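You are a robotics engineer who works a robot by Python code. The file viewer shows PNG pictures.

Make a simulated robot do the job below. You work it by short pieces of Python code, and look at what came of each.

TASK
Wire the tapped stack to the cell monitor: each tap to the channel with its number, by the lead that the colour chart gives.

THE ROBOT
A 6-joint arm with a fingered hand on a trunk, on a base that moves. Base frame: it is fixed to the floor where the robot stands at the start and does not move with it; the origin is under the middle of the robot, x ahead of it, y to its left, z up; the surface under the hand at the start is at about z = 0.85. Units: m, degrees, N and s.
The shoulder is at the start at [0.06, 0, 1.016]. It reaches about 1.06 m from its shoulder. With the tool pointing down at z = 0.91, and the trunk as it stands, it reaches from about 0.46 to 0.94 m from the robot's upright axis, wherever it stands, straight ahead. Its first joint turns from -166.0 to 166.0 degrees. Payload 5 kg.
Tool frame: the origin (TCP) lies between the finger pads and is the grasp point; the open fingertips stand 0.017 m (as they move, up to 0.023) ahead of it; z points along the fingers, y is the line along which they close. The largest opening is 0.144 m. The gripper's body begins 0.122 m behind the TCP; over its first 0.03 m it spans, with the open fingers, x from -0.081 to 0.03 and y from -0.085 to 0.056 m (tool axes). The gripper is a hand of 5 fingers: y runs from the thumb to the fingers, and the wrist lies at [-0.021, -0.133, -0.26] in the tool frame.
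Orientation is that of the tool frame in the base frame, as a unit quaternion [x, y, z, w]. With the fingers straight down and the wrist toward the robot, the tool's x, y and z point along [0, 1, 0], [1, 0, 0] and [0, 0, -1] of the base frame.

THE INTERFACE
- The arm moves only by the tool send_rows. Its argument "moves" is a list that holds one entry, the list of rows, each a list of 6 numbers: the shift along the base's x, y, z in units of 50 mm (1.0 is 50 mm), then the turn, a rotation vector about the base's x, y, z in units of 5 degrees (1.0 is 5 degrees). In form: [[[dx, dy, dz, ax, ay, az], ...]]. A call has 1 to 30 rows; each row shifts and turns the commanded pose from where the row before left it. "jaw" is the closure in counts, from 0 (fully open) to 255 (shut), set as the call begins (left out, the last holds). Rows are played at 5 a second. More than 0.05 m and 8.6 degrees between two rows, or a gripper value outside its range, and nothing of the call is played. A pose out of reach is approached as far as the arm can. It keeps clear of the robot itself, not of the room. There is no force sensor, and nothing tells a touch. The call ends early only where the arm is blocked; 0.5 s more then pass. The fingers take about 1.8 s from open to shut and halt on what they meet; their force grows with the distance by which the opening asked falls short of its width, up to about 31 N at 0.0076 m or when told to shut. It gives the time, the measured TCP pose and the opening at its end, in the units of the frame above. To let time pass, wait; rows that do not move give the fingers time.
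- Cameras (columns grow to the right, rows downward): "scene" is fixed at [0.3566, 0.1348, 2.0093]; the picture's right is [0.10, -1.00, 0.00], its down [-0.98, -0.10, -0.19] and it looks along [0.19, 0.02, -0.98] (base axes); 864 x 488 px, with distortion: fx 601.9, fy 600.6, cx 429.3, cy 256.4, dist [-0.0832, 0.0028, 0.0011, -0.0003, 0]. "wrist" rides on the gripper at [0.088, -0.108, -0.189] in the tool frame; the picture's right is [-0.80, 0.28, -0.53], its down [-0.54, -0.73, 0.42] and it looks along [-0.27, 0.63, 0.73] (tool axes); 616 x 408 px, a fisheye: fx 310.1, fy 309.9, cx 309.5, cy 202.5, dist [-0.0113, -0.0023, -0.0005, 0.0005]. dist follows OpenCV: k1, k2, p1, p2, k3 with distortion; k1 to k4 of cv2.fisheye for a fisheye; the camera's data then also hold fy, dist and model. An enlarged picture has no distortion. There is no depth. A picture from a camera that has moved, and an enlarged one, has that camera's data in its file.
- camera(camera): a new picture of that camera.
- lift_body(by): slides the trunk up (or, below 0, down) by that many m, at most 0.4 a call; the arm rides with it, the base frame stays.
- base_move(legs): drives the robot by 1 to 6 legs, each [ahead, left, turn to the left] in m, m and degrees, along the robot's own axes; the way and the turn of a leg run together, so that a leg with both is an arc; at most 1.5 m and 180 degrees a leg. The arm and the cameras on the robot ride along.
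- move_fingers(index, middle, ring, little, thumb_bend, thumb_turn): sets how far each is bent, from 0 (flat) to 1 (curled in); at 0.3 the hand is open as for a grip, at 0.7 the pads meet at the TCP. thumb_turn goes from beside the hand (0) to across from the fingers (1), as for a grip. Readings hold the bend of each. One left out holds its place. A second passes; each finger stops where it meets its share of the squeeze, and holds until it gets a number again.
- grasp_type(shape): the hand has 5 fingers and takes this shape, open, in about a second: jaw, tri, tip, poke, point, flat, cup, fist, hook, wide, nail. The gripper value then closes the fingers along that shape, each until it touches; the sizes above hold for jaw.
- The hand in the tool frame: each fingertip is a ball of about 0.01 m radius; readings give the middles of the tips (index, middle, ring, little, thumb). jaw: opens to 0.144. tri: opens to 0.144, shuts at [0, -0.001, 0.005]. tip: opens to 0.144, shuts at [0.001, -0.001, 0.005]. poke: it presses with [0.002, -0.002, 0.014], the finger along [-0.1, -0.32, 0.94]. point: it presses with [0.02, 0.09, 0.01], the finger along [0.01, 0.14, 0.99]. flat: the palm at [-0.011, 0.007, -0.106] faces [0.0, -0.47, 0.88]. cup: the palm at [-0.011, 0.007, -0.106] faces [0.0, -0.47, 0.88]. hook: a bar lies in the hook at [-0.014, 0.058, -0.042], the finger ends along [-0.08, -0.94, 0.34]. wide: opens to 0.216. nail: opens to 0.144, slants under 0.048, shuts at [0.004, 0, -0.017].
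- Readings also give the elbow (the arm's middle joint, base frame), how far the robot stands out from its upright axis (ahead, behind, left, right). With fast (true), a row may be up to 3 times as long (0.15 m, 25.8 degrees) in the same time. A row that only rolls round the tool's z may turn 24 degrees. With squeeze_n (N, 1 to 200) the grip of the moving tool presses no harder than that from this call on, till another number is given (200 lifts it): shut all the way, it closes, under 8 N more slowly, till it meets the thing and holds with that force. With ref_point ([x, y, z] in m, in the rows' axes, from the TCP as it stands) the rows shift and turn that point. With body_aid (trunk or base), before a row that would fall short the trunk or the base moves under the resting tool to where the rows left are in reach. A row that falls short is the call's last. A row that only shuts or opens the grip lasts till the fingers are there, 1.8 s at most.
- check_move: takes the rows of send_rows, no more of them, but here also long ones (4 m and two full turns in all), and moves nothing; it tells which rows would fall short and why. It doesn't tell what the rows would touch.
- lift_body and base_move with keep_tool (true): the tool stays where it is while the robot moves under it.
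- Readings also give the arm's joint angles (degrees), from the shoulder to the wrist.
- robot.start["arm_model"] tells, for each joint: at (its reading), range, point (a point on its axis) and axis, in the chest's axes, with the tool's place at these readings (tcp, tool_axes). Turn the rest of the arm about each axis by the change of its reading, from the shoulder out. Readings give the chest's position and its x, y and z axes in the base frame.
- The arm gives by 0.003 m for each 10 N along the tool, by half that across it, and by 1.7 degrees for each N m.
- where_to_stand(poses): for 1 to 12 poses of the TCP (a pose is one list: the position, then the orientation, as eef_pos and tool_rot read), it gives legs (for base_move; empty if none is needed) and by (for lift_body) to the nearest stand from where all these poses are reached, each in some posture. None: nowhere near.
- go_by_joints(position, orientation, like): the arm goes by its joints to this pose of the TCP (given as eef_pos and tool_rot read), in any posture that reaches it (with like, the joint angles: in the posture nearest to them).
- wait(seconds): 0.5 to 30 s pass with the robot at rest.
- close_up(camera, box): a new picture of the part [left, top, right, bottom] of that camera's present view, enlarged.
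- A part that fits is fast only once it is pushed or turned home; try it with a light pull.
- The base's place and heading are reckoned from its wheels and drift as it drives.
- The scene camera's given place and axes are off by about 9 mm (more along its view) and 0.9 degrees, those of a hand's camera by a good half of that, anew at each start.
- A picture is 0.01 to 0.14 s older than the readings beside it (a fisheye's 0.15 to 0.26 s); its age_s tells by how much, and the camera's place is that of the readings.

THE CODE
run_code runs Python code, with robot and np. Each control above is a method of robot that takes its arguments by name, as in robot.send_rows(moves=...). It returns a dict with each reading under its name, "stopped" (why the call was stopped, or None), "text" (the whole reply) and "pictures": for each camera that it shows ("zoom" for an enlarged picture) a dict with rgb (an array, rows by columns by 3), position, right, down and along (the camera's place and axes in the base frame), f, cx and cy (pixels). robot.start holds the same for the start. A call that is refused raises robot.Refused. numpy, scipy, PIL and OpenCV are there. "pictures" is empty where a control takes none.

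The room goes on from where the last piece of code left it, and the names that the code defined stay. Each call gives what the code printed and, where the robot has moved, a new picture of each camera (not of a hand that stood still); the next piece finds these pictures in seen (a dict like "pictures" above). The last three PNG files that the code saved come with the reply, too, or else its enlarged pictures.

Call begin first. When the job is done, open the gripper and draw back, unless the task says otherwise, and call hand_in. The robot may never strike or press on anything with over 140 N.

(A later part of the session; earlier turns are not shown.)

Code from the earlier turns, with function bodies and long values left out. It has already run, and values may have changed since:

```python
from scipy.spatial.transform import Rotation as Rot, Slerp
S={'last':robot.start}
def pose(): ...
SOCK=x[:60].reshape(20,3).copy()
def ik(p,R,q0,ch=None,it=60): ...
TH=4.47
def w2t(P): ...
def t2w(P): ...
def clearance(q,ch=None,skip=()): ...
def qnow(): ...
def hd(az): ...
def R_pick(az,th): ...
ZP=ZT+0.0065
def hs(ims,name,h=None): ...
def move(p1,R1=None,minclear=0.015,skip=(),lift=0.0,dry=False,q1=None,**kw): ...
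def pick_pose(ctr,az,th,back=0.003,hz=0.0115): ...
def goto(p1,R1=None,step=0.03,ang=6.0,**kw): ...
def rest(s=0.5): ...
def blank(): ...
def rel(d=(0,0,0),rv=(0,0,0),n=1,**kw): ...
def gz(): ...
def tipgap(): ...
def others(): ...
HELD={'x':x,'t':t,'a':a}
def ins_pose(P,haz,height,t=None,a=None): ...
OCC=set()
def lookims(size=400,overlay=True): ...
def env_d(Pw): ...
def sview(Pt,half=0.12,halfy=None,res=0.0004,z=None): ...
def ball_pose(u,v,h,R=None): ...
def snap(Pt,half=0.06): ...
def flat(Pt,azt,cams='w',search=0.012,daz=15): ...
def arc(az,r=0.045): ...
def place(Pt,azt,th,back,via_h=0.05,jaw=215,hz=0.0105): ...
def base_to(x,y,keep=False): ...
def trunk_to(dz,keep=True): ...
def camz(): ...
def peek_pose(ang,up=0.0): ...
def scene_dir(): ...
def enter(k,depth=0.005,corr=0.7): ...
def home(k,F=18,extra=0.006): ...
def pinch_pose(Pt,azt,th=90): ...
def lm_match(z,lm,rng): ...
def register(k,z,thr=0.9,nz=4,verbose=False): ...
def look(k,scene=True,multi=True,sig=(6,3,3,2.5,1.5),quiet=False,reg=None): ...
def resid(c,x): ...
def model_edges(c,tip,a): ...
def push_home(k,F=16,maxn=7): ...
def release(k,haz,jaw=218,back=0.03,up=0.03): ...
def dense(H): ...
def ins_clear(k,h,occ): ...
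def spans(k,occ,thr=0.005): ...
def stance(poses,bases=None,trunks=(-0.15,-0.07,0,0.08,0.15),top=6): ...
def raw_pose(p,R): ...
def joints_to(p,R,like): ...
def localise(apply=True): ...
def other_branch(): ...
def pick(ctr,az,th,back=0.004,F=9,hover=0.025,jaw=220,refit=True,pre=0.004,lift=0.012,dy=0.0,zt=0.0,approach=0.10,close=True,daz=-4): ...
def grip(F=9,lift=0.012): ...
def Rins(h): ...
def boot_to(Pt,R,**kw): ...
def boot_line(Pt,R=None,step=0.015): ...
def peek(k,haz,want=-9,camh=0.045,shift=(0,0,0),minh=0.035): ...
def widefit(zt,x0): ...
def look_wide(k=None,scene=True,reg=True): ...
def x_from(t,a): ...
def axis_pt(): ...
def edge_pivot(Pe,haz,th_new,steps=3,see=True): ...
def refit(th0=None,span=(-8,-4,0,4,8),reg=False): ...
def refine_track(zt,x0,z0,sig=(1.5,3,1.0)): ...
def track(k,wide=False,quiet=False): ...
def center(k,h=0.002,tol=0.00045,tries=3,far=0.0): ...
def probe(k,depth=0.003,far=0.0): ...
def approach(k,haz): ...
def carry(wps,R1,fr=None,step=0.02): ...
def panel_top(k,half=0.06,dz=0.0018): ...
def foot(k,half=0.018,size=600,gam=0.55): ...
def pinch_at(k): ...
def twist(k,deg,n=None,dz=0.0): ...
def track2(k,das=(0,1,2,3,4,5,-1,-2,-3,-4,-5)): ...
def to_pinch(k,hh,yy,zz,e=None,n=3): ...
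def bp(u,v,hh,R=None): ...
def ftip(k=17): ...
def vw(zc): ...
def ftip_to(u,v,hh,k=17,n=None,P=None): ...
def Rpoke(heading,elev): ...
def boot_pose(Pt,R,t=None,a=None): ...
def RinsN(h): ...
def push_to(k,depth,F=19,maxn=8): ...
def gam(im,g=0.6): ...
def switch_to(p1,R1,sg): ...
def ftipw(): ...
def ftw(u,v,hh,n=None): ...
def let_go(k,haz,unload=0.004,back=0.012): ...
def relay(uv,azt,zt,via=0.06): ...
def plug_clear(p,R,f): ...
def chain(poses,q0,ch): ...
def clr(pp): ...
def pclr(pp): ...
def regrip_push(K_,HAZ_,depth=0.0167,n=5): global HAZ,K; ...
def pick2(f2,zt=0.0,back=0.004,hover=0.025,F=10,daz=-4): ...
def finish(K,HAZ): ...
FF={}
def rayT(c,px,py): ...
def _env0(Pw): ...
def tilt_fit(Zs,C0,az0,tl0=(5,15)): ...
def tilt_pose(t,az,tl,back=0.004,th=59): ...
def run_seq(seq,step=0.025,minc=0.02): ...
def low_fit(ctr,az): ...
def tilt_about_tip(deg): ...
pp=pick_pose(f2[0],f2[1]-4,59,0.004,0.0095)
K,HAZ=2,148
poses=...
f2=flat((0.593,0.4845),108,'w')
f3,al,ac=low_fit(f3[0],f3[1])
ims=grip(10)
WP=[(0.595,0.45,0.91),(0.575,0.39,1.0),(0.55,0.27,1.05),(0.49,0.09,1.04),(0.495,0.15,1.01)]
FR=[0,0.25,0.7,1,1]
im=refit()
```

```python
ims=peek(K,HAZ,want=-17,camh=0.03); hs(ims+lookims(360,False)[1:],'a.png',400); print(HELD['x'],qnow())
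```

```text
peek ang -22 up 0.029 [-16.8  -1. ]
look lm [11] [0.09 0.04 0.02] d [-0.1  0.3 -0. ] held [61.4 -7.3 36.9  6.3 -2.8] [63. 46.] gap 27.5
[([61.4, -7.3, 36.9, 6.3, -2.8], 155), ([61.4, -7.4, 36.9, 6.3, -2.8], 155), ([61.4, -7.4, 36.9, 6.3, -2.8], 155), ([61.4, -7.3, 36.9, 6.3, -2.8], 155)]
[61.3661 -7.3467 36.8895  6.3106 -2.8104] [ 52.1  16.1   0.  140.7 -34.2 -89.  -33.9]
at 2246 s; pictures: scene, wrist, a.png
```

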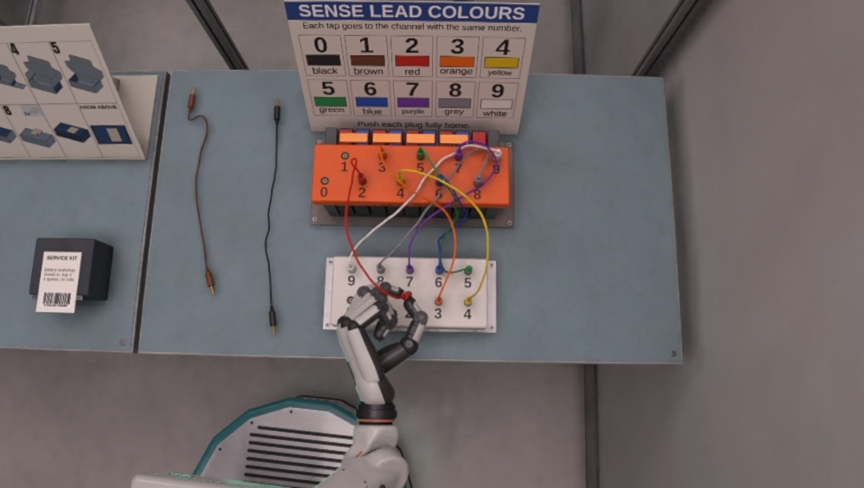

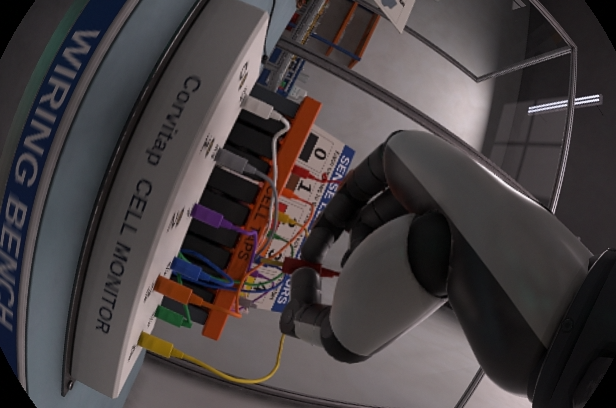

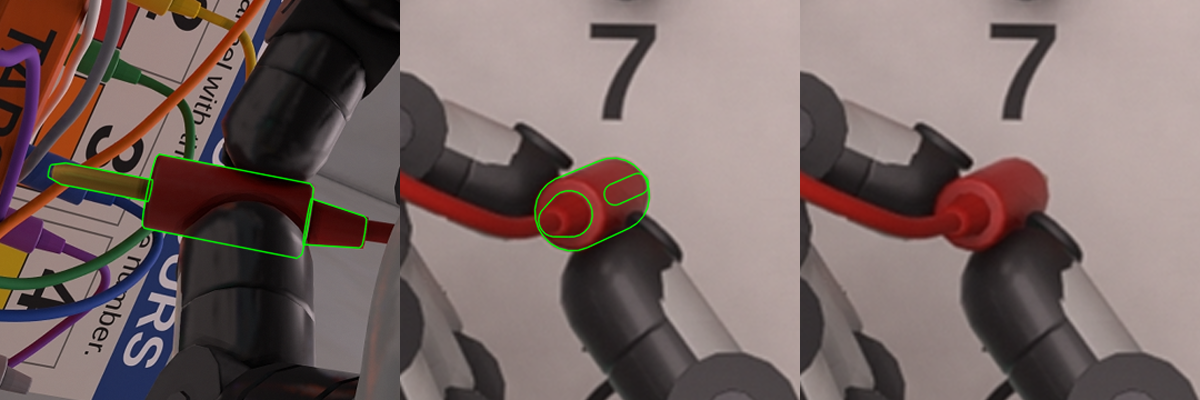

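```python
approach(K,HAZ); print(center(K)); hs(lookims(360)[:1]+[foot(K,half=0.04)],'a.png',360)
```

```text
track lm [10] 0.09 held [62.4 -6.9 36.7  6.3 -2.7] [60.] gap 28.0 | far,left,z [-0.  -1.3 12.8] tilt [-0.2  1.2]
track lm [10] 0.07 held [62.4 -6.9 36.7  6.3 -2.7] [61.] gap 28.0 | far,left,z [-0.3  0.1  2.6] tilt [-0.2  0.5]
True
at 2249 s; pictures: scene, wrist, a.png
```

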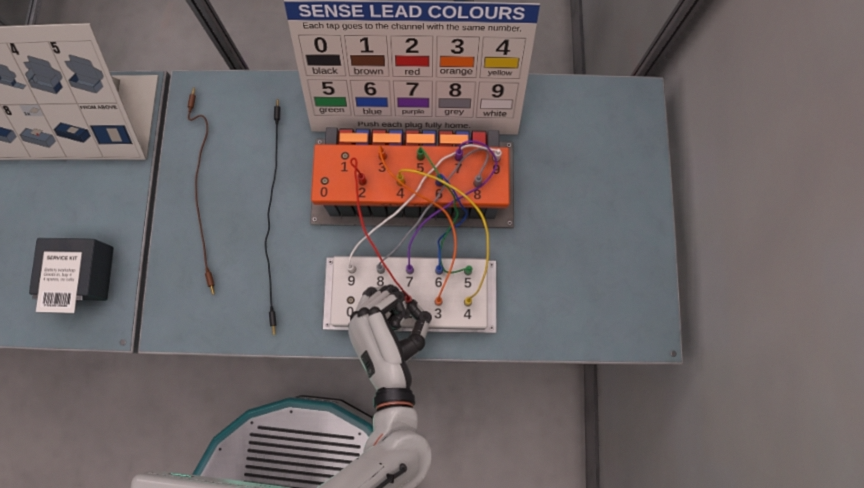

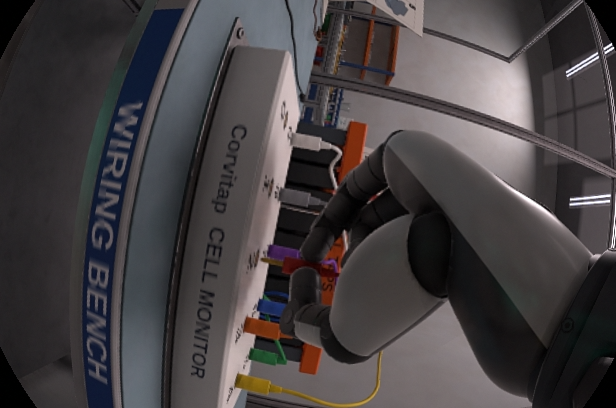

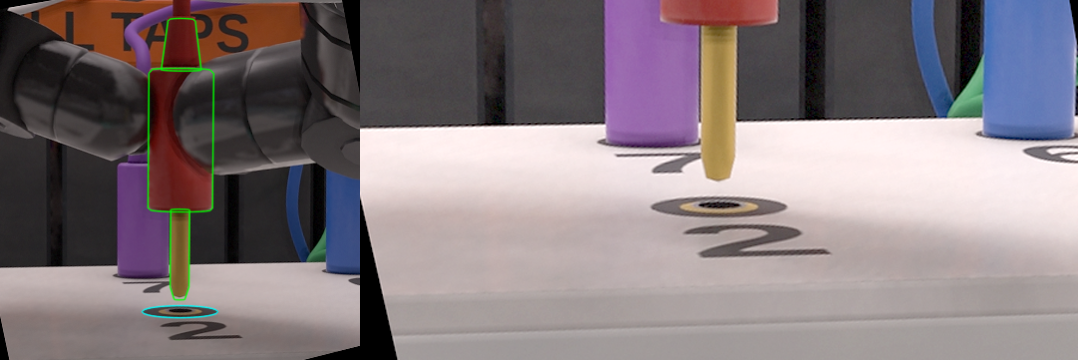

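```python
ok,ims=finish(K,HAZ); print(ok); hs(ims,'a.png',330)
```

```text
track lm [9] 0.06 held [62.4 -6.9 36.7  6.3 -2.7] [62.] gap 28.0 | far,left,z [-0.3  0.3 -1.7] tilt [-0.2  0.4]
probe False
False
at 2251 s; pictures: scene, wrist, a.png
```

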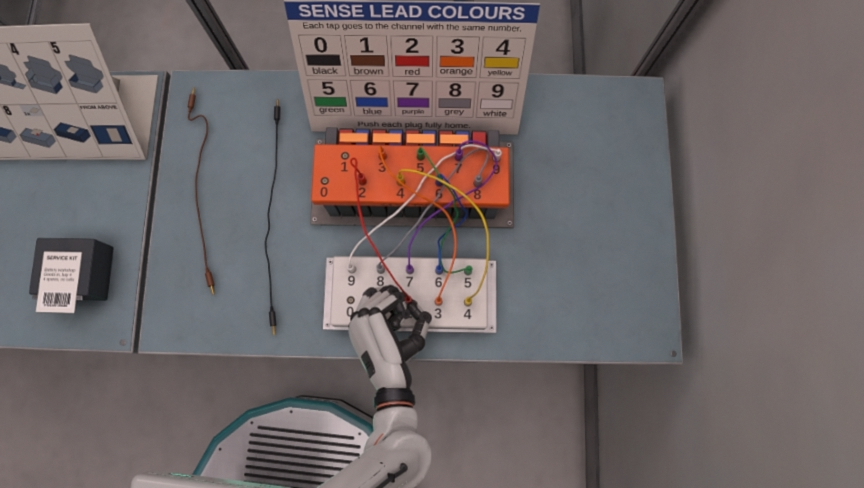

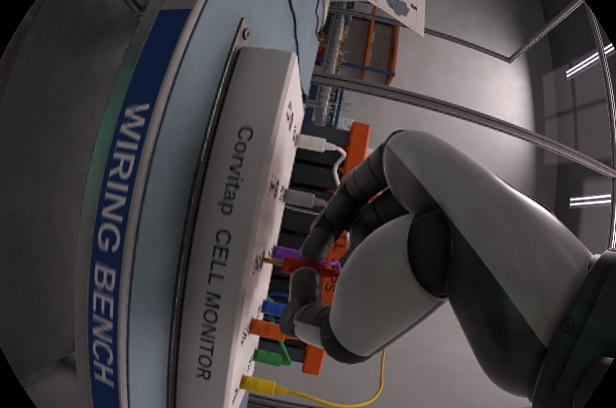

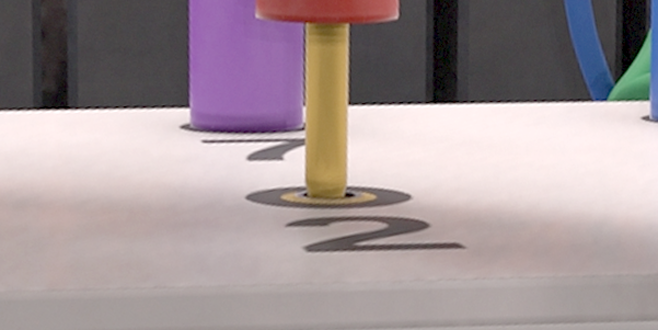

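```python
ok,ims=finish(K,HAZ); print(ok); hs(ims,'a.png',330)
```

```text
track lm [10] 0.08 held [61.6 -7.3 36.7  6.3 -2.7] [61.] gap 28.0 | far,left,z [-0.7  0.1 -3.4] tilt [ 0.3 -0.3]
probe True
track lm [9] 0.1 held [61.7 -7.2 36.5  6.3 -2.3] [51.] gap 25.9 | far,left,z [-0.1  0.1 -7.1] tilt [ 0.2 -0.2]
track lm [6] 0.1 held [61.5 -7.3 37.3  6.3 -2.3] [46.] gap 25.9 | far,left,z [ -0.1  -0.1 -11.5] tilt [ 0.4 -0.4]
track lm [5] 0.2 held [61.3 -7.4 36.5  6.3 -2.3] [43.] gap 25.7 | far,left,z [  0.6   0.  -12.7] tilt [ 0.5 -0.7]
track lm [1] 1.19 held [61.7 -7.2 36.   6.3 -2.2] [38.] gap 25.0 | far,left,z [ -0.9  -0.1 -14.4] tilt [ 0.3 -0.3]
track lm [] 1.2 held [62.2 -7.  36.1  6.3 -2.2] [33.] gap 25.1 | far,left,z [ -0.8  -0.4 -16.4] tilt [-0.1  0.2]
track lm [] 1.2 held [62.3 -6.9 35.6  6.3 -2.2] [28.] gap 25.6 | far,left,z [  0.8   0.2 -18.4] tilt [-0.1  0.1]
track lm [] 1.2 held [62.3 -6.9 33.9  6.3 -2.5] [27.] gap 27.7 | far,left,z [  0.2  -0.6 -17.8] tilt [-0.  0.]
True
at 2261 s; pictures: scene, wrist, a.png
```

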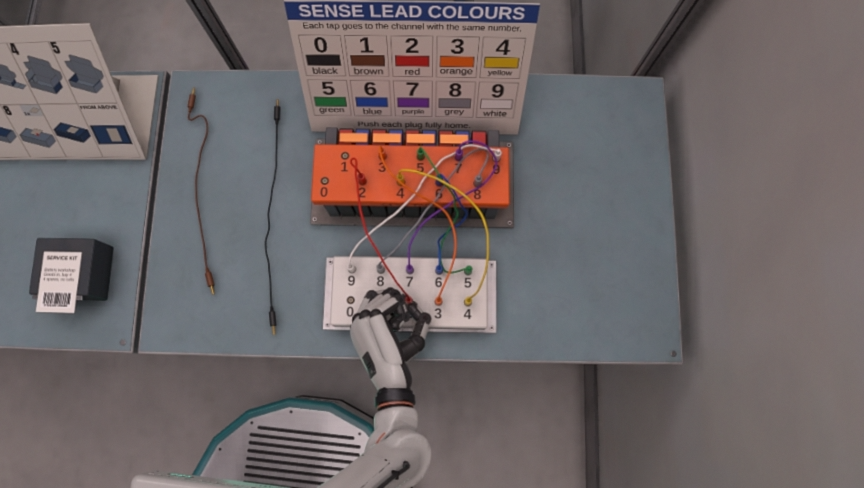

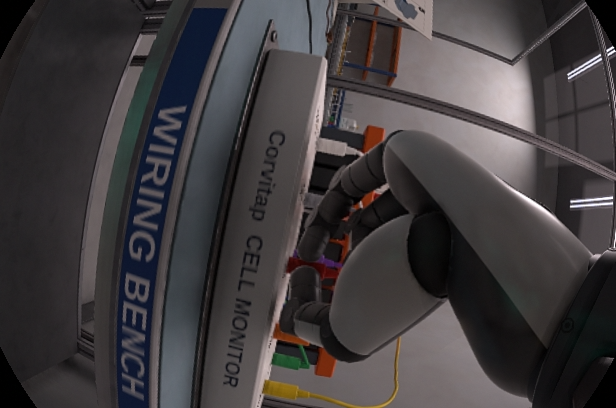

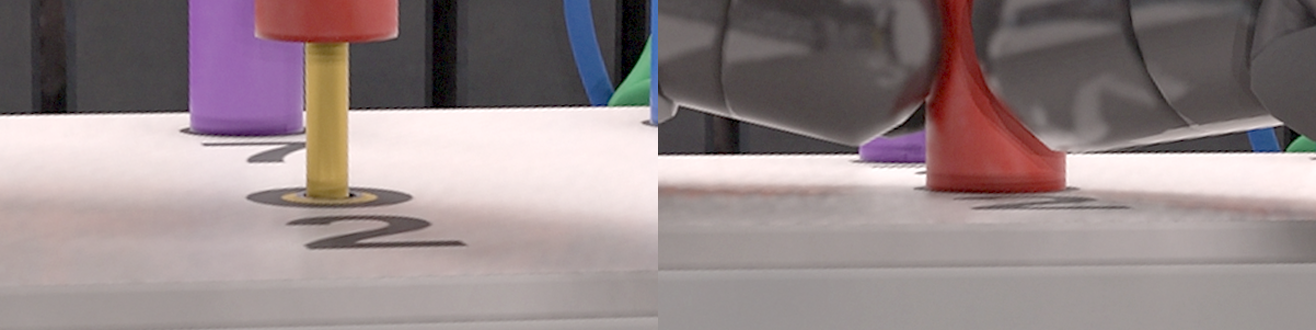

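```python
ims=let_go(K,HAZ,unload=0.005,back=0.014); hs(ims,'a.png',300); print(OCC)
```

```text
seat view 2 [9, 9] [-1.2 -0.6 -0.8]
{2, 3, 4, 5, 6, 7, 8, 9, 12, 13, 14, 15, 16, 17, 18, 19}
at 2266 s; pictures: scene, wrist, a.png
```

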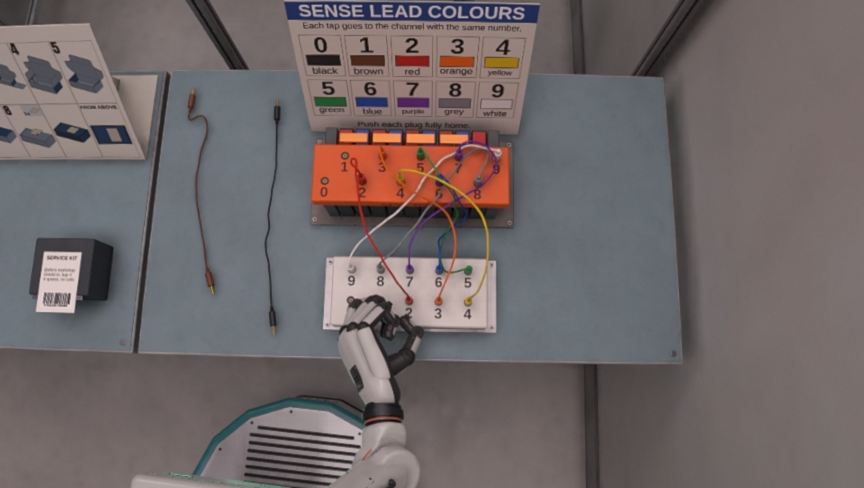

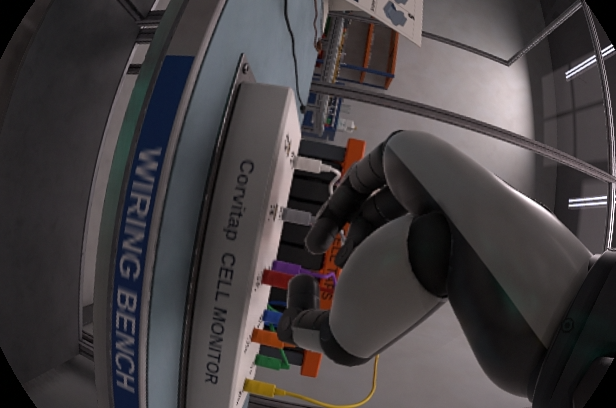

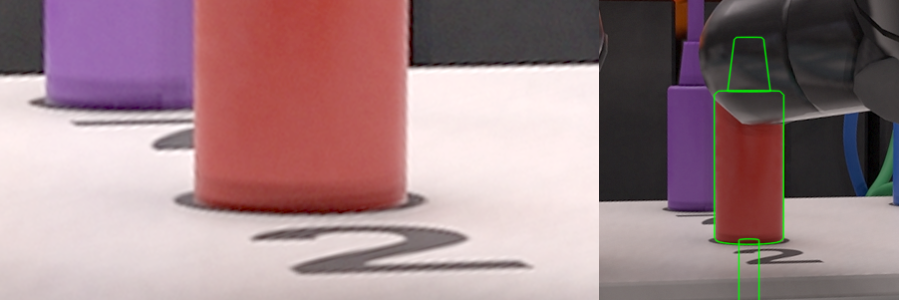

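```python
rel([-0.005,0,0.09],n=3); rest()
move(t2w([0.56,0.14,1.22]),pose()[1]); rest()
f=flat((0.9136,0.619),0,'s'); FF['bf']=f; FF['bn']=flat((0.54,0.543),198,'s')
for daz in (5,12,18,24): print(daz,clr(pick_pose(f[0],f[1]+daz,59,0.004,0.0095)))
pp=pick_pose(f[0],f[1]+18,59,0.004,0.0095)
switch_to(np.array([0.56,0.47,1.28]),pp[1],1); rest()
base_to(0,0.50); trunk_to(0.03,keep=True); print(qnow(),pose()[0])
R=R_pick(-20,59); move(np.array([0.47,0.47,1.12]),R); rest(); localise(False); blank()
```

```text
flat s [0.9144 0.6179] az_t -3.5 score 7.8
flat s [0.5388 0.5416] az_t 199.0 score 8.1
5 {'sign2': -0.0045}
12 {'sign2': 0.0047}
18 {'sign2': 0.0138, 'kit': 0.0941}
24 {'sign2': 0.0187, 'kit': 0.0922}
[ 46.7  -4.7   0.  112.5 -81.6 -63.8  30.9] [array([-11.7766, -10.5944,   0.    ,  97.5108, -58.6056,  74.9437,  80.6588])]
sweep (0.238, 'plug14', 1)
joints [-11.4, -10.8, 0.0, 97.5, -58.3, 74.8, 80.1]
base [0.001 0.5   1.076]
[-11.4  -9.8   0.   92.5 -58.6  78.9  76.1] [0.6206 0.4978 1.2794]
localise n 4 shift mm [ 0.5 -0.7  0.3] deg [ 0.    0.   -0.06] rms 0.24
at 2282 s; pictures: scene, wrist, z.png
```

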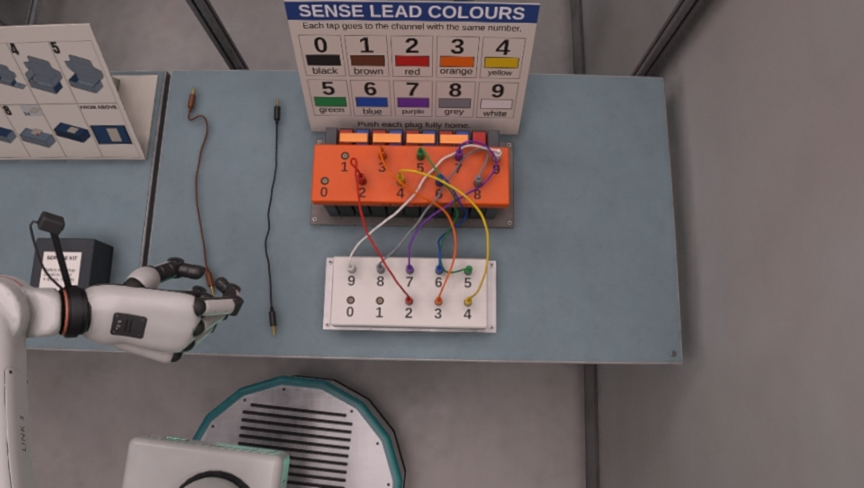

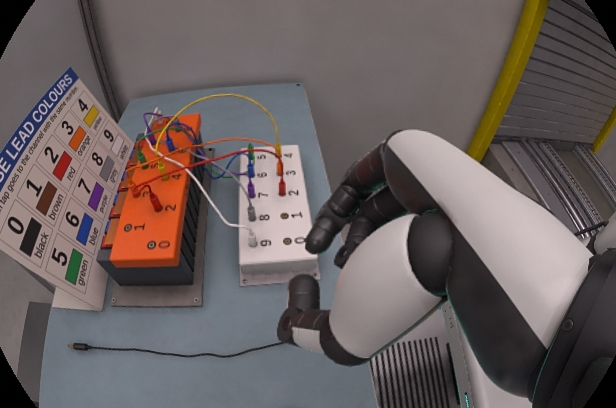

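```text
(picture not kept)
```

```python
localise(); rel(jaw=215); rest(); print(tipgap())
pp=pick_pose(f[0],f[1]+26,59,0.002,0.0095); print(clr(pp),clr((pp[0]+[0,0,0.03],pp[1])))
move(pp[0]+[-0.08,-0.06,0.12],pp[1]); move(pp[0]+[0,0,0.035],pp[1],minclear=0.01); rest()
f2=flat((0.914,0.618),-2,'w'); hs([f2[3]],'a.png',330); print(qnow())
```

```text
localise n 4 shift mm [ 0.5 -0.7  0.3] deg [ 0.    0.   -0.06] rms 0.24
44.5
{'sign2': 0.0197, 'kit': 0.0936} {'sign2': 0.0197}
flat w [0.9141 0.6187] az_t -4.0 score 7.6
[-21.6  46.    0.   74.3 -70.2  48.5 121.5]
at 2289 s; pictures: scene, wrist, a.png
```

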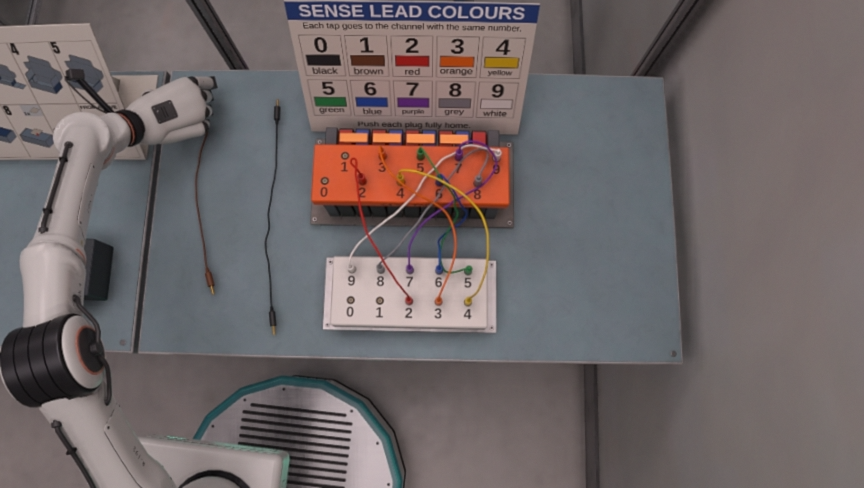

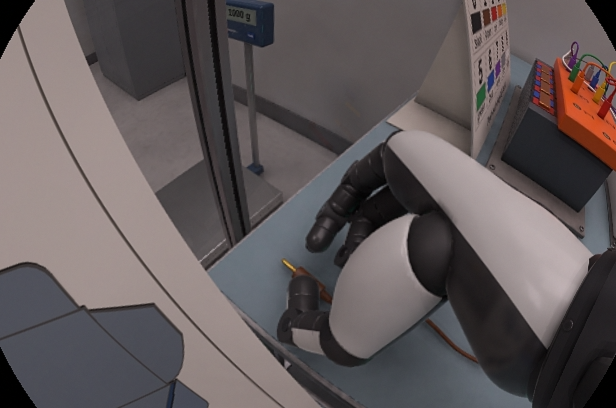

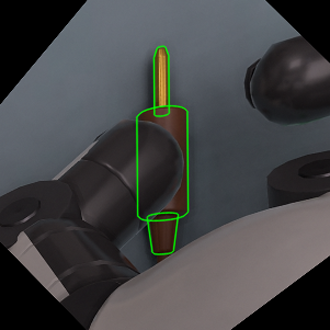

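```python
ims=pick(f2[0],f2[1],59,back=0.002,approach=0,refit=False,hover=0.025,close=False,jaw=None,daz=26)
f3,al,ac=low_fit(f2[0],f2[1]); hs([f3[3]]+ims,'a.png',330)
```

```text
down [-0.9  0.2  1.2]
plug centre ahead of pinch 2.8 left -0.9 az_t -5.0 score 8.7 tip h 10.7
at 2293 s; pictures: scene, wrist, a.png
```

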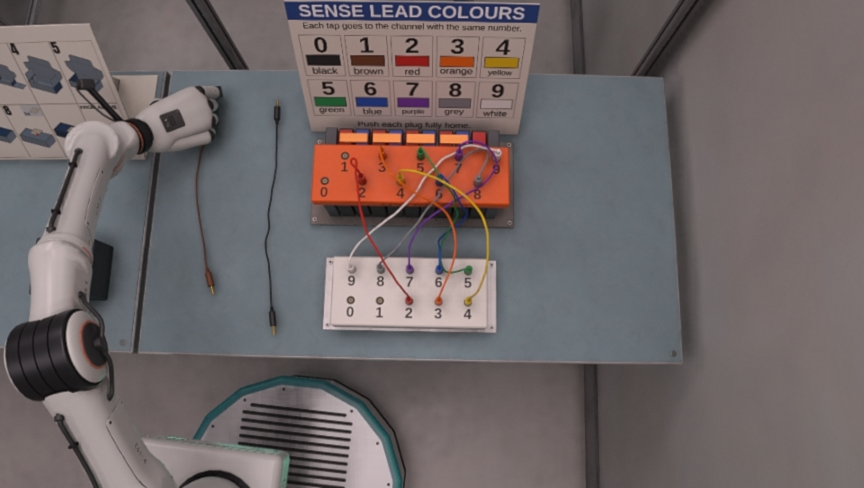

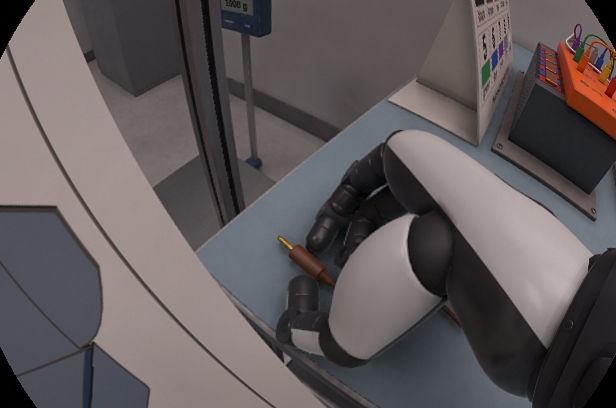

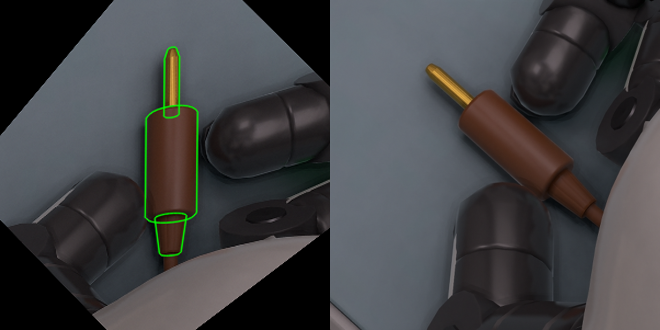

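```python
ims=grip(10); im=refit(); print(HELD['x']); hs(ims+[im],'a.png',330)
```

```text
grip gap 27.1 28.4 z [-2.9 -0.  11.2]
look lm []  d [0. 0. 0.] held [68.   1.9 34.4  8.  -0.6] [49.] gap 28.4
refit [([54.4, 7.0, 37.6, 8.1, -1.4], 62), ([57.9, 5.3, 37.0, 7.7, -1.6], 58), ([57.9, 5.3, 37.0, 7.7, -1.6], 58), ([70.6, -1.1, 33.2, 7.5, -1.6], 46)]
[54.371   6.9954 37.628   8.0854 -1.3698]
at 2300 s; pictures: scene, wrist, a.png
```

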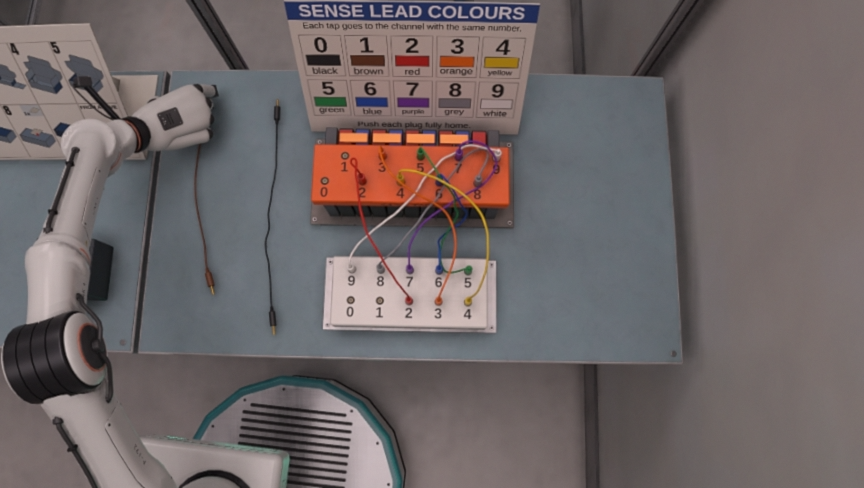

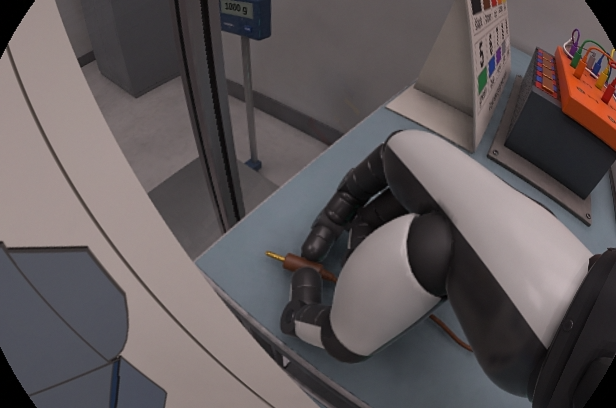

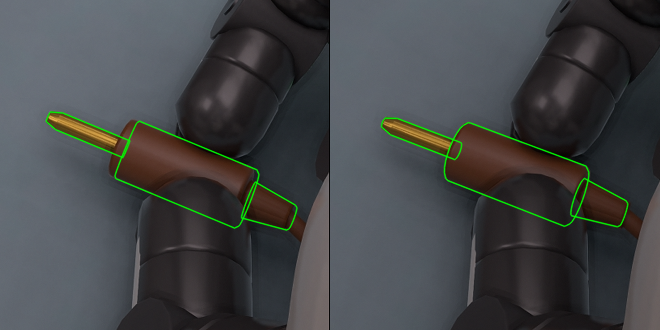

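```python
pa=pick_pose(t2w([0.905,0.56,0]),15+TH,56,0.005,0.0095+0.03); pb=pick_pose(t2w([0.955,0.52,0]),0+TH,56,0.005,0.0095+0.025); pc_=pick_pose(t2w([0.935,0.52,0]),2+TH,58,0.005,0.0095)
ch=(np.array(S['last']['chest position']),np.array(S['last']['chest axes']).T)
for x in (pa,pb,pc_): print(clr(x),plug_clear(*x,FF['kf']))
q=chain([pa,pb,pc_],qnow(),ch); assert q is not None
goto(*pa,step=0.012,ang=3); goto(*pb,step=0.012,ang=3); rest()
hs([sview((0.72,0.54),half=0.13,halfy=0.26,res=0.001),gz()['rgb']],'a.png',500)
```

```text
{'sign2': 0.0526} (0.0713, 28, 0.012)
{'sign': 0.086, 'sign2': 0.027} (0.0439, 12, 0.012)
{'sign': 0.0853, 'sign2': 0.0318} (0.0267, 28, 0.031)
   {'n': 3, 'clear': (0.0246, 'table', 12), 'margin': 38.7, 'q6': 47.4, 'end': [-18, 43, 81, -77, 48, 133]}
   {'n': 4, 'clear': (0.0242, 'sign2', 24), 'margin': 40.6, 'q6': 52.3, 'end': [-17, 58, 56, -73, 67, 124]}
   {'n': 2, 'clear': (0.006, 'table', 12), 'margin': 45.3, 'q6': 63.0, 'end': [-17, 55, 63, -73, 63, 127]}
at 2306 s; pictures: scene, wrist, a.png
```

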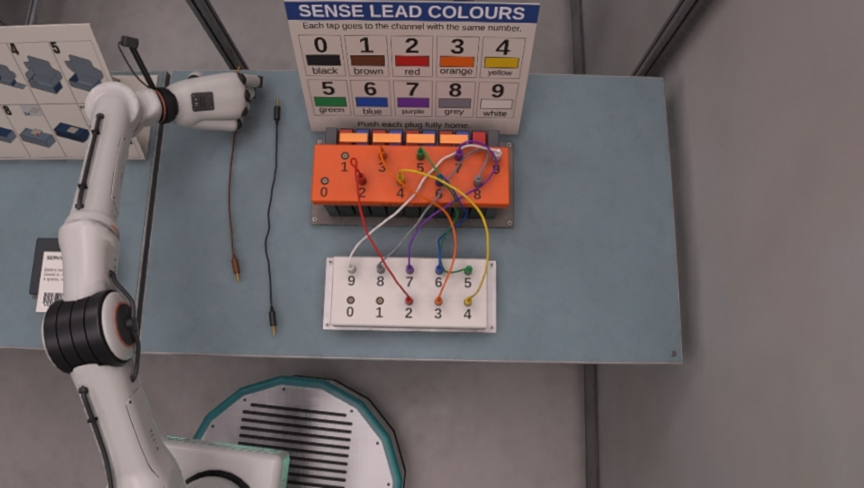

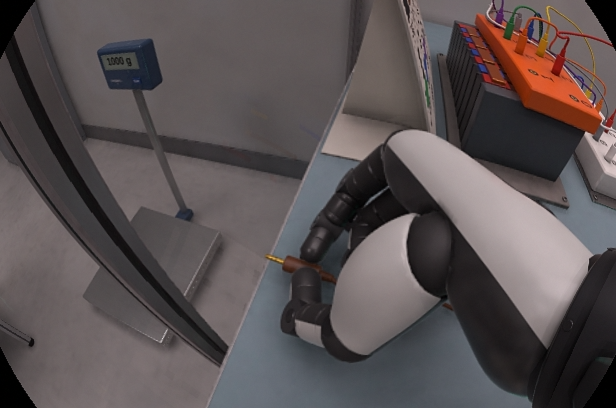

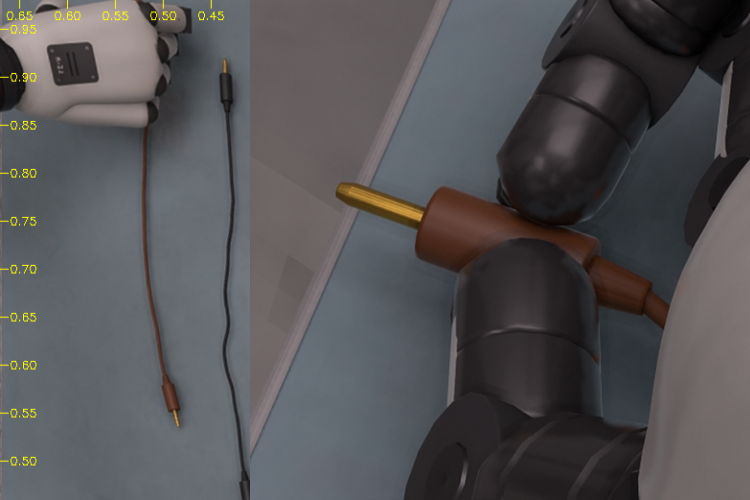

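```python
p1,R1=pick_pose(t2w([0.942,0.52,0]),2+TH,58,0.005,0.0095); print(clr((p1,R1)))
goto(p1+[0,0,0.012],R1,step=0.01,ang=3); rest(); pc,Rc,_=camz()
rel(p1+[0,0,-0.002]-pc,n=4); rest(); rel(jaw=220,squeeze_n=9); rest()
f2,al,ac=low_fit(t2w([0.942,0.52,ZP]),-5+TH); print(w2t(f2[0])); hs([f2[3],gz()['rgb']],'a.png',330)
```

```text
{'sign': 0.0853, 'sign2': 0.0318}
plug centre ahead of pinch 2.6 left 2.4 az_t -22.0 score 8.2 tip h 10.9
[0.9404 0.5212 0.8575]
at 2311 s; pictures: scene, wrist, a.png
```

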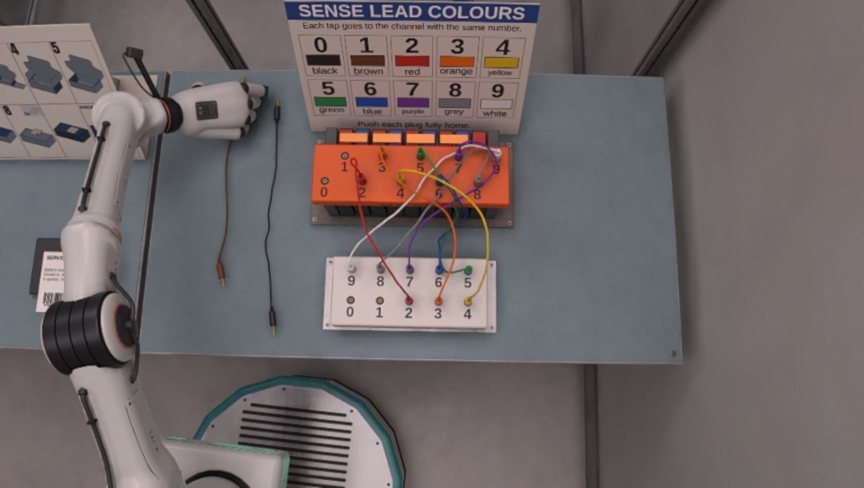

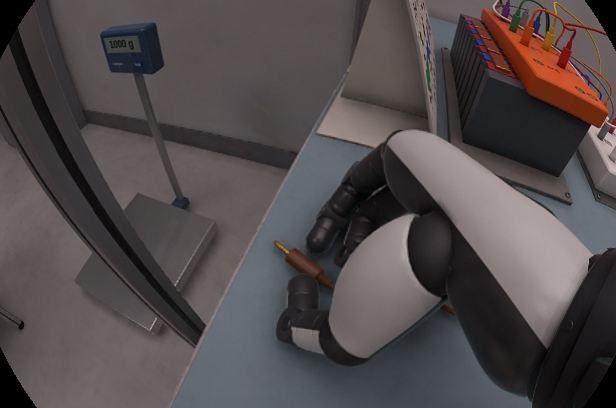

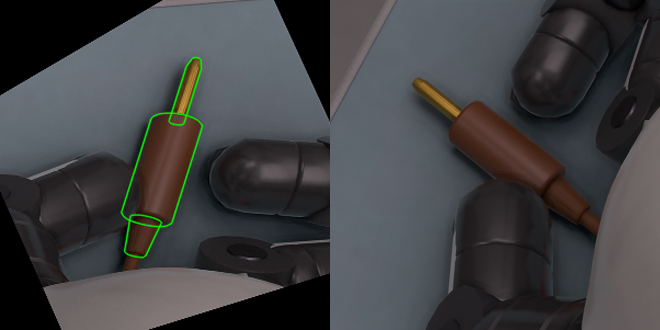

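```python
for daz in (-4,0,4,8,12): 
    x=pick_pose(f2[0],f2[1]+daz,59,0.004,0.0095); print(daz,clr(x),clr((x[0]+[0,0,0.015],x[1])),plug_clear(*x,FF['kf']),clearance(ik(x[0],x[1],qnow(),ch,40)[0],ch,skip=list(range(20))),np.round(ik(x[0],x[1],qnow(),ch,40)[0]))
blank()
```

```text
-4 {'sign2': -0.0218} {'sign2': -0.0218} (0.0336, 28, 0.012) (-0.0115, 'sign2', 22) [-20.  88.   0.   2. -83. 114. 103.]
0 {'sign': 0.0985, 'sign2': -0.0163} {'sign': 0.0985, 'sign2': -0.0157} (0.0324, 28, 0.012) (-0.0131, 'sign2', 22) [-20.  87.   0.   5. -82. 110. 103.]
4 {'sign': 0.0958, 'sign2': -0.0101} {'sign': 0.0958, 'sign2': -0.0069} (0.0316, 29, 0.012) (-0.01, 'sign2', 22) [-20.  77.   0.  23. -78.  99. 111.]
8 {'sign': 0.0935, 'sign2': -0.0032} {'sign': 0.0935, 'sign2': 0.0014} (0.0307, 29, 0.012) (-0.0032, 'sign2', 22) [-19.  70.   0.  36. -75.  90. 117.]
12 {'sign': 0.0913, 'sign2': 0.0044} {'sign': 0.0913, 'sign2': 0.0093} (0.0301, 28, 0.031) (0.0044, 'sign2', 22) [-19.  66.   0.  44. -74.  83. 119.]
at 2311 s; pictures: z.png
```

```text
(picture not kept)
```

```python
S['pick']=(p1,R1,f2[0],f2[1],58,0.004); rel([0,0,-0.001]); ims=grip(10); im=refit()
pa=pick_pose(t2w([0.88,0.515,0]),-2+TH,58,0.004,0.0095+0.02); p1,R1=pick_pose(t2w([0.835,0.51,0]),-16+TH,58,0.004,0.0095)
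print(clr(pa),clr((p1,R1)),clr(pick_pose(t2w([0.835,0.51,0]),-40+TH,58,0.004,0.0095)))
goto(*pa,step=0.012,ang=3); goto(p1+[0,0,0.012],R1,step=0.01,ang=3); rest()
hs([im,refit(),sview((0.72,0.54),half=0.13,halfy=0.26,res=0.001)],'a.png',450)
```

```text
grip gap 28.1 27.7 z [ 0.1  2.4 13.4]
look lm []  d [0. 0. 0.] held [56.4  2.4 38.7  7.7 -1.7] [60.] gap 27.7
refit [([56.3, 2.4, 38.6, 7.5, -1.8], 61), ([52.8, 4.1, 39.3, 8.1, -1.5], 51), ([51.4, 4.9, 39.6, 8.1, -1.5], 50), ([65.1, -2.0, 36.2, 8.0, -1.6], 47)]
{'sign': 0.0817, 'sign2': 0.042} {'sign': 0.0971, 'sign2': 0.044, 'kit': 0.0913} {'sign2': 0.0128}
refit [([58.5, -2.1, 38.8, 8.6, -1.7], 60), ([58.5, -2.1, 38.8, 8.6, -1.7], 60), ([58.5, -2.1, 38.8, 8.6, -1.7], 60), ([58.5, -2.1, 38.8, 8.6, -1.7], 60)]
at 2319 s; pictures: scene, wrist, a.png
```

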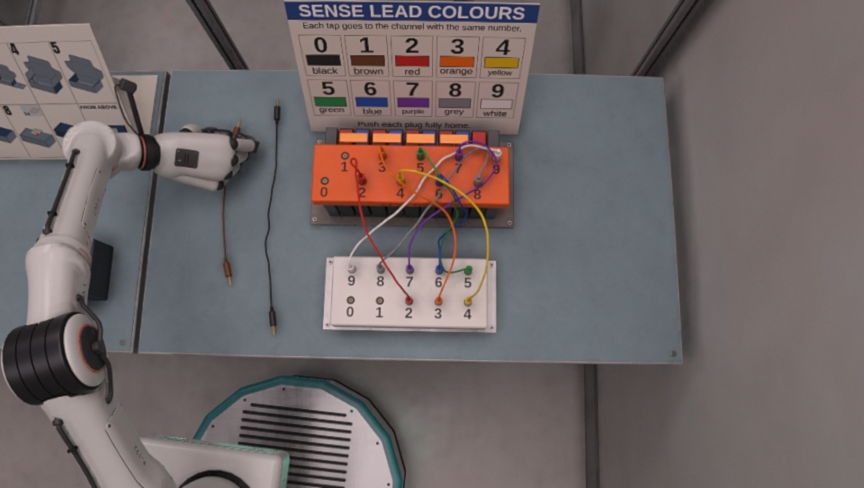

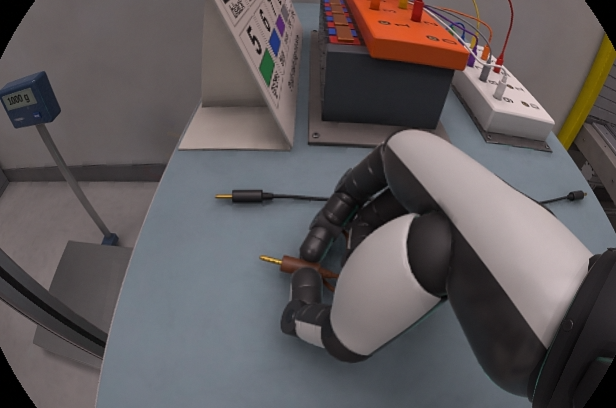

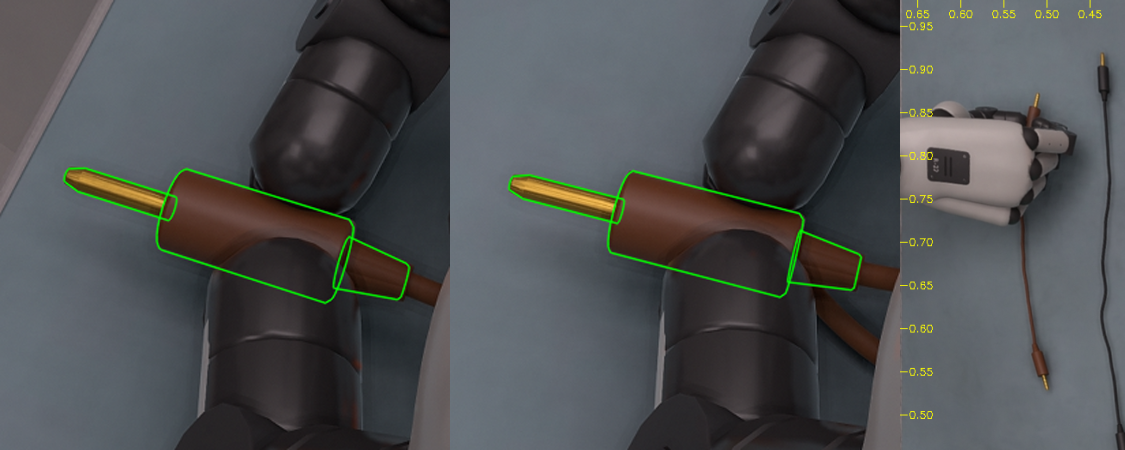

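```python
K,HAZ=11,88
print([(h,round(float(ins_clear(K,h,OCC)),3)) for h in (75,88,100,115)])
Rm=Slerp([0,1],Rot.concatenate([pose()[1],Rins(HAZ)]))
WP=[(0.83,0.51,0.90),(0.885,0.505,0.95),(0.85,0.46,1.04),(0.795,0.36,1.08),(0.75,0.272,1.072)]; FR=[0.03,0.15,0.45,0.8,1]
poses=[boot_pose(P,Rm(f_),HELD['t'],HELD['a']) for P,f_ in zip(WP,FR)]+[ins_pose(SOCK[K],HAZ,-0.017)]
q=chain(poses,qnow(),ch); assert q is not None; blank()
```

```text
[(75, 0.04), (88, 0.034), (100, 0.025), (115, 0.012)]
   {'n': 2, 'clear': (0.0388, 'table', 12), 'margin': 38.4, 'q6': 80.8, 'end': [-20, 47, 71, -76, 83, 129]}
   {'n': 3, 'clear': (0.0219, 'sign2', 24), 'margin': 44.3, 'q6': 86.4, 'end': [-19, 57, 46, -81, 95, 98]}
   {'n': 8, 'clear': (0.0177, 'sign2', 24), 'margin': 45.4, 'q6': 93.2, 'end': [-18, 47, 56, -89, 93, 62]}
   {'n': 9, 'clear': (0.0468, 'sign2', 24), 'margin': 57.0, 'q6': 73.5, 'end': [-12, 30, 82, -94, 73, 36]}
   {'n': 5, 'clear': (0.0818, 'stack', 2), 'margin': 48.1, 'q6': 56.1, 'end': [-4, 20, 99, -99, 56, 26]}
   {'n': 3, 'clear': (0.0271, 'stack', 2), 'margin': 45.5, 'q6': 55.4, 'end': [-4, 24, 101, -105, 55, 35]}
at 2319 s; pictures: z.png
```

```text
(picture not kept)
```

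```python
Rm=Slerp([0,1],Rot.concatenate([R_pick(25,59),Rins(HAZ)]))
seq=[((0.83,0.51,0.90),R_pick(-3,59)),((0.885,0.505,0.95),R_pick(20,59)),((0.85,0.45,1.04),Rm(0.3)),((0.795,0.36,1.08),Rm(0.75)),((0.75,0.272,1.072),Rins(HAZ))]
q=chain([boot_pose(P,R,HELD['t'],HELD['a']) for P,R in seq],qnow(),ch); assert q is not None
run_seq(seq,step=0.03,minc=0.005)
im=refit(); print(tipgap()); hs([im,sview((0.66,0.40),half=0.2,halfy=0.2,res=0.0008)],'a.png',500)
```

```text
{'n': 2, 'clear': (0.0379, 'table', 12), 'margin': 36.8, 'q6': 71.9, 'end': [-19, 42, 78, -74, 72, 132]}
   {'n': 5, 'clear': (0.0643, 'table', 12), 'margin': 42.6, 'q6': 50.3, 'end': [-14, 38, 78, -67, 50, 116]}
   {'n': 7, 'clear': (0.0459, 'sign', 2), 'margin': 63.5, 'q6': 51.8, 'end': [-12, 32, 75, -67, 61, 69]}
   {'n': 10, 'clear': (0.041, 'sign', 2), 'margin': 63.7, 'q6': 62.0, 'end': [-10, 26, 83, -83, 65, 33]}
   {'n': 6, 'clear': (0.0818, 'stack', 2), 'margin': 48.1, 'q6': 56.1, 'end': [-4, 20, 99, -99, 56, 26]}
refit [([62.8, -1.7, 38.3, 9.1, -2.5], 53), ([62.4, -1.6, 38.2, 8.4, -2.8], 51), ([62.0, -1.3, 38.1, 7.2, -3.4], 48), ([56.1, 1.8, 38.8, 8.0, -3.1], 43)]
26.6
at 2327 s; pictures: scene, wrist, a.png
```

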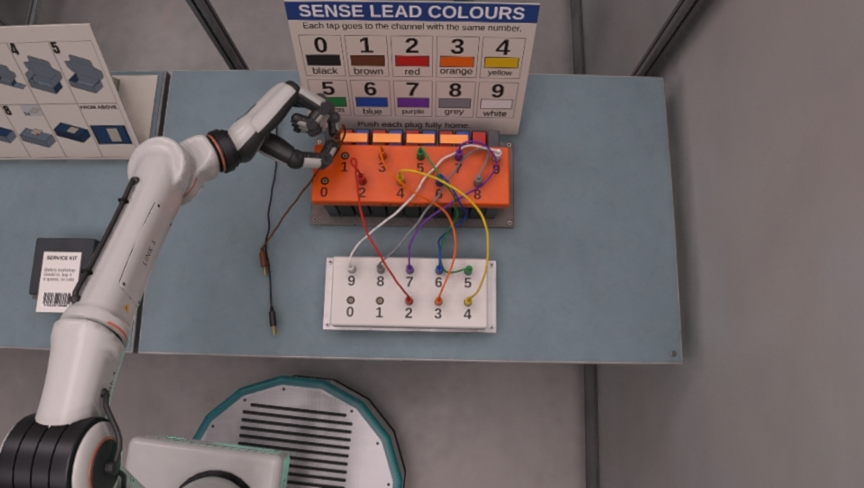

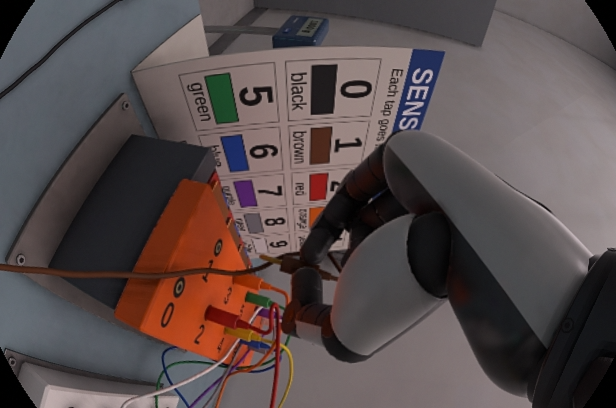

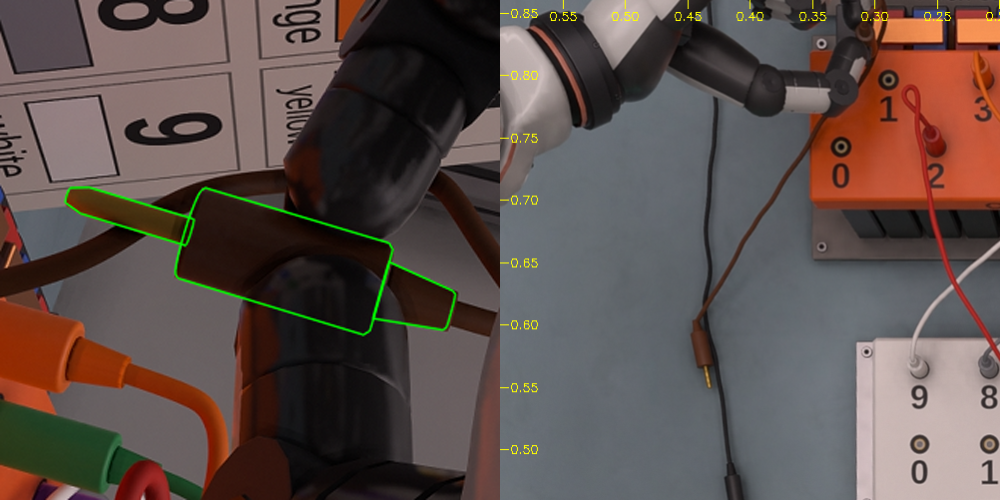

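```python
ims=peek(K,HAZ,want=-10,camh=0.035); print(HELD['x'])
z=robot.close_up(camera='scene',box=[290,100,380,190])['pictures']['zoom']['rgb']
w=robot.close_up(camera='wrist',box=[170,190,350,320])['pictures']['zoom']['rgb']
hs(ims,'b.png',400); hs([gam(z),gam(w)],'a.png',600)
```

```text
peek ang 0 up 0 [-11.6 -18.7]
look lm [5] [0.08 0.16 0.08] d [-0.2 -0.  -0.1] held [63.7 -3.3 37.9  7.4 -2.9] [53. 38.] gap 28.2
[([63.7, -3.3, 37.9, 7.4, -2.9], 127), ([63.7, -3.3, 37.9, 7.4, -2.9], 127), ([63.7, -3.3, 37.9, 7.4, -2.9], 127), ([63.7, -3.3, 37.9, 7.4, -2.9], 127)]
[63.6811 -3.3033 37.9487  7.3772 -2.899 ]
at 2329 s; pictures: scene, wrist, b.png, a.png
```

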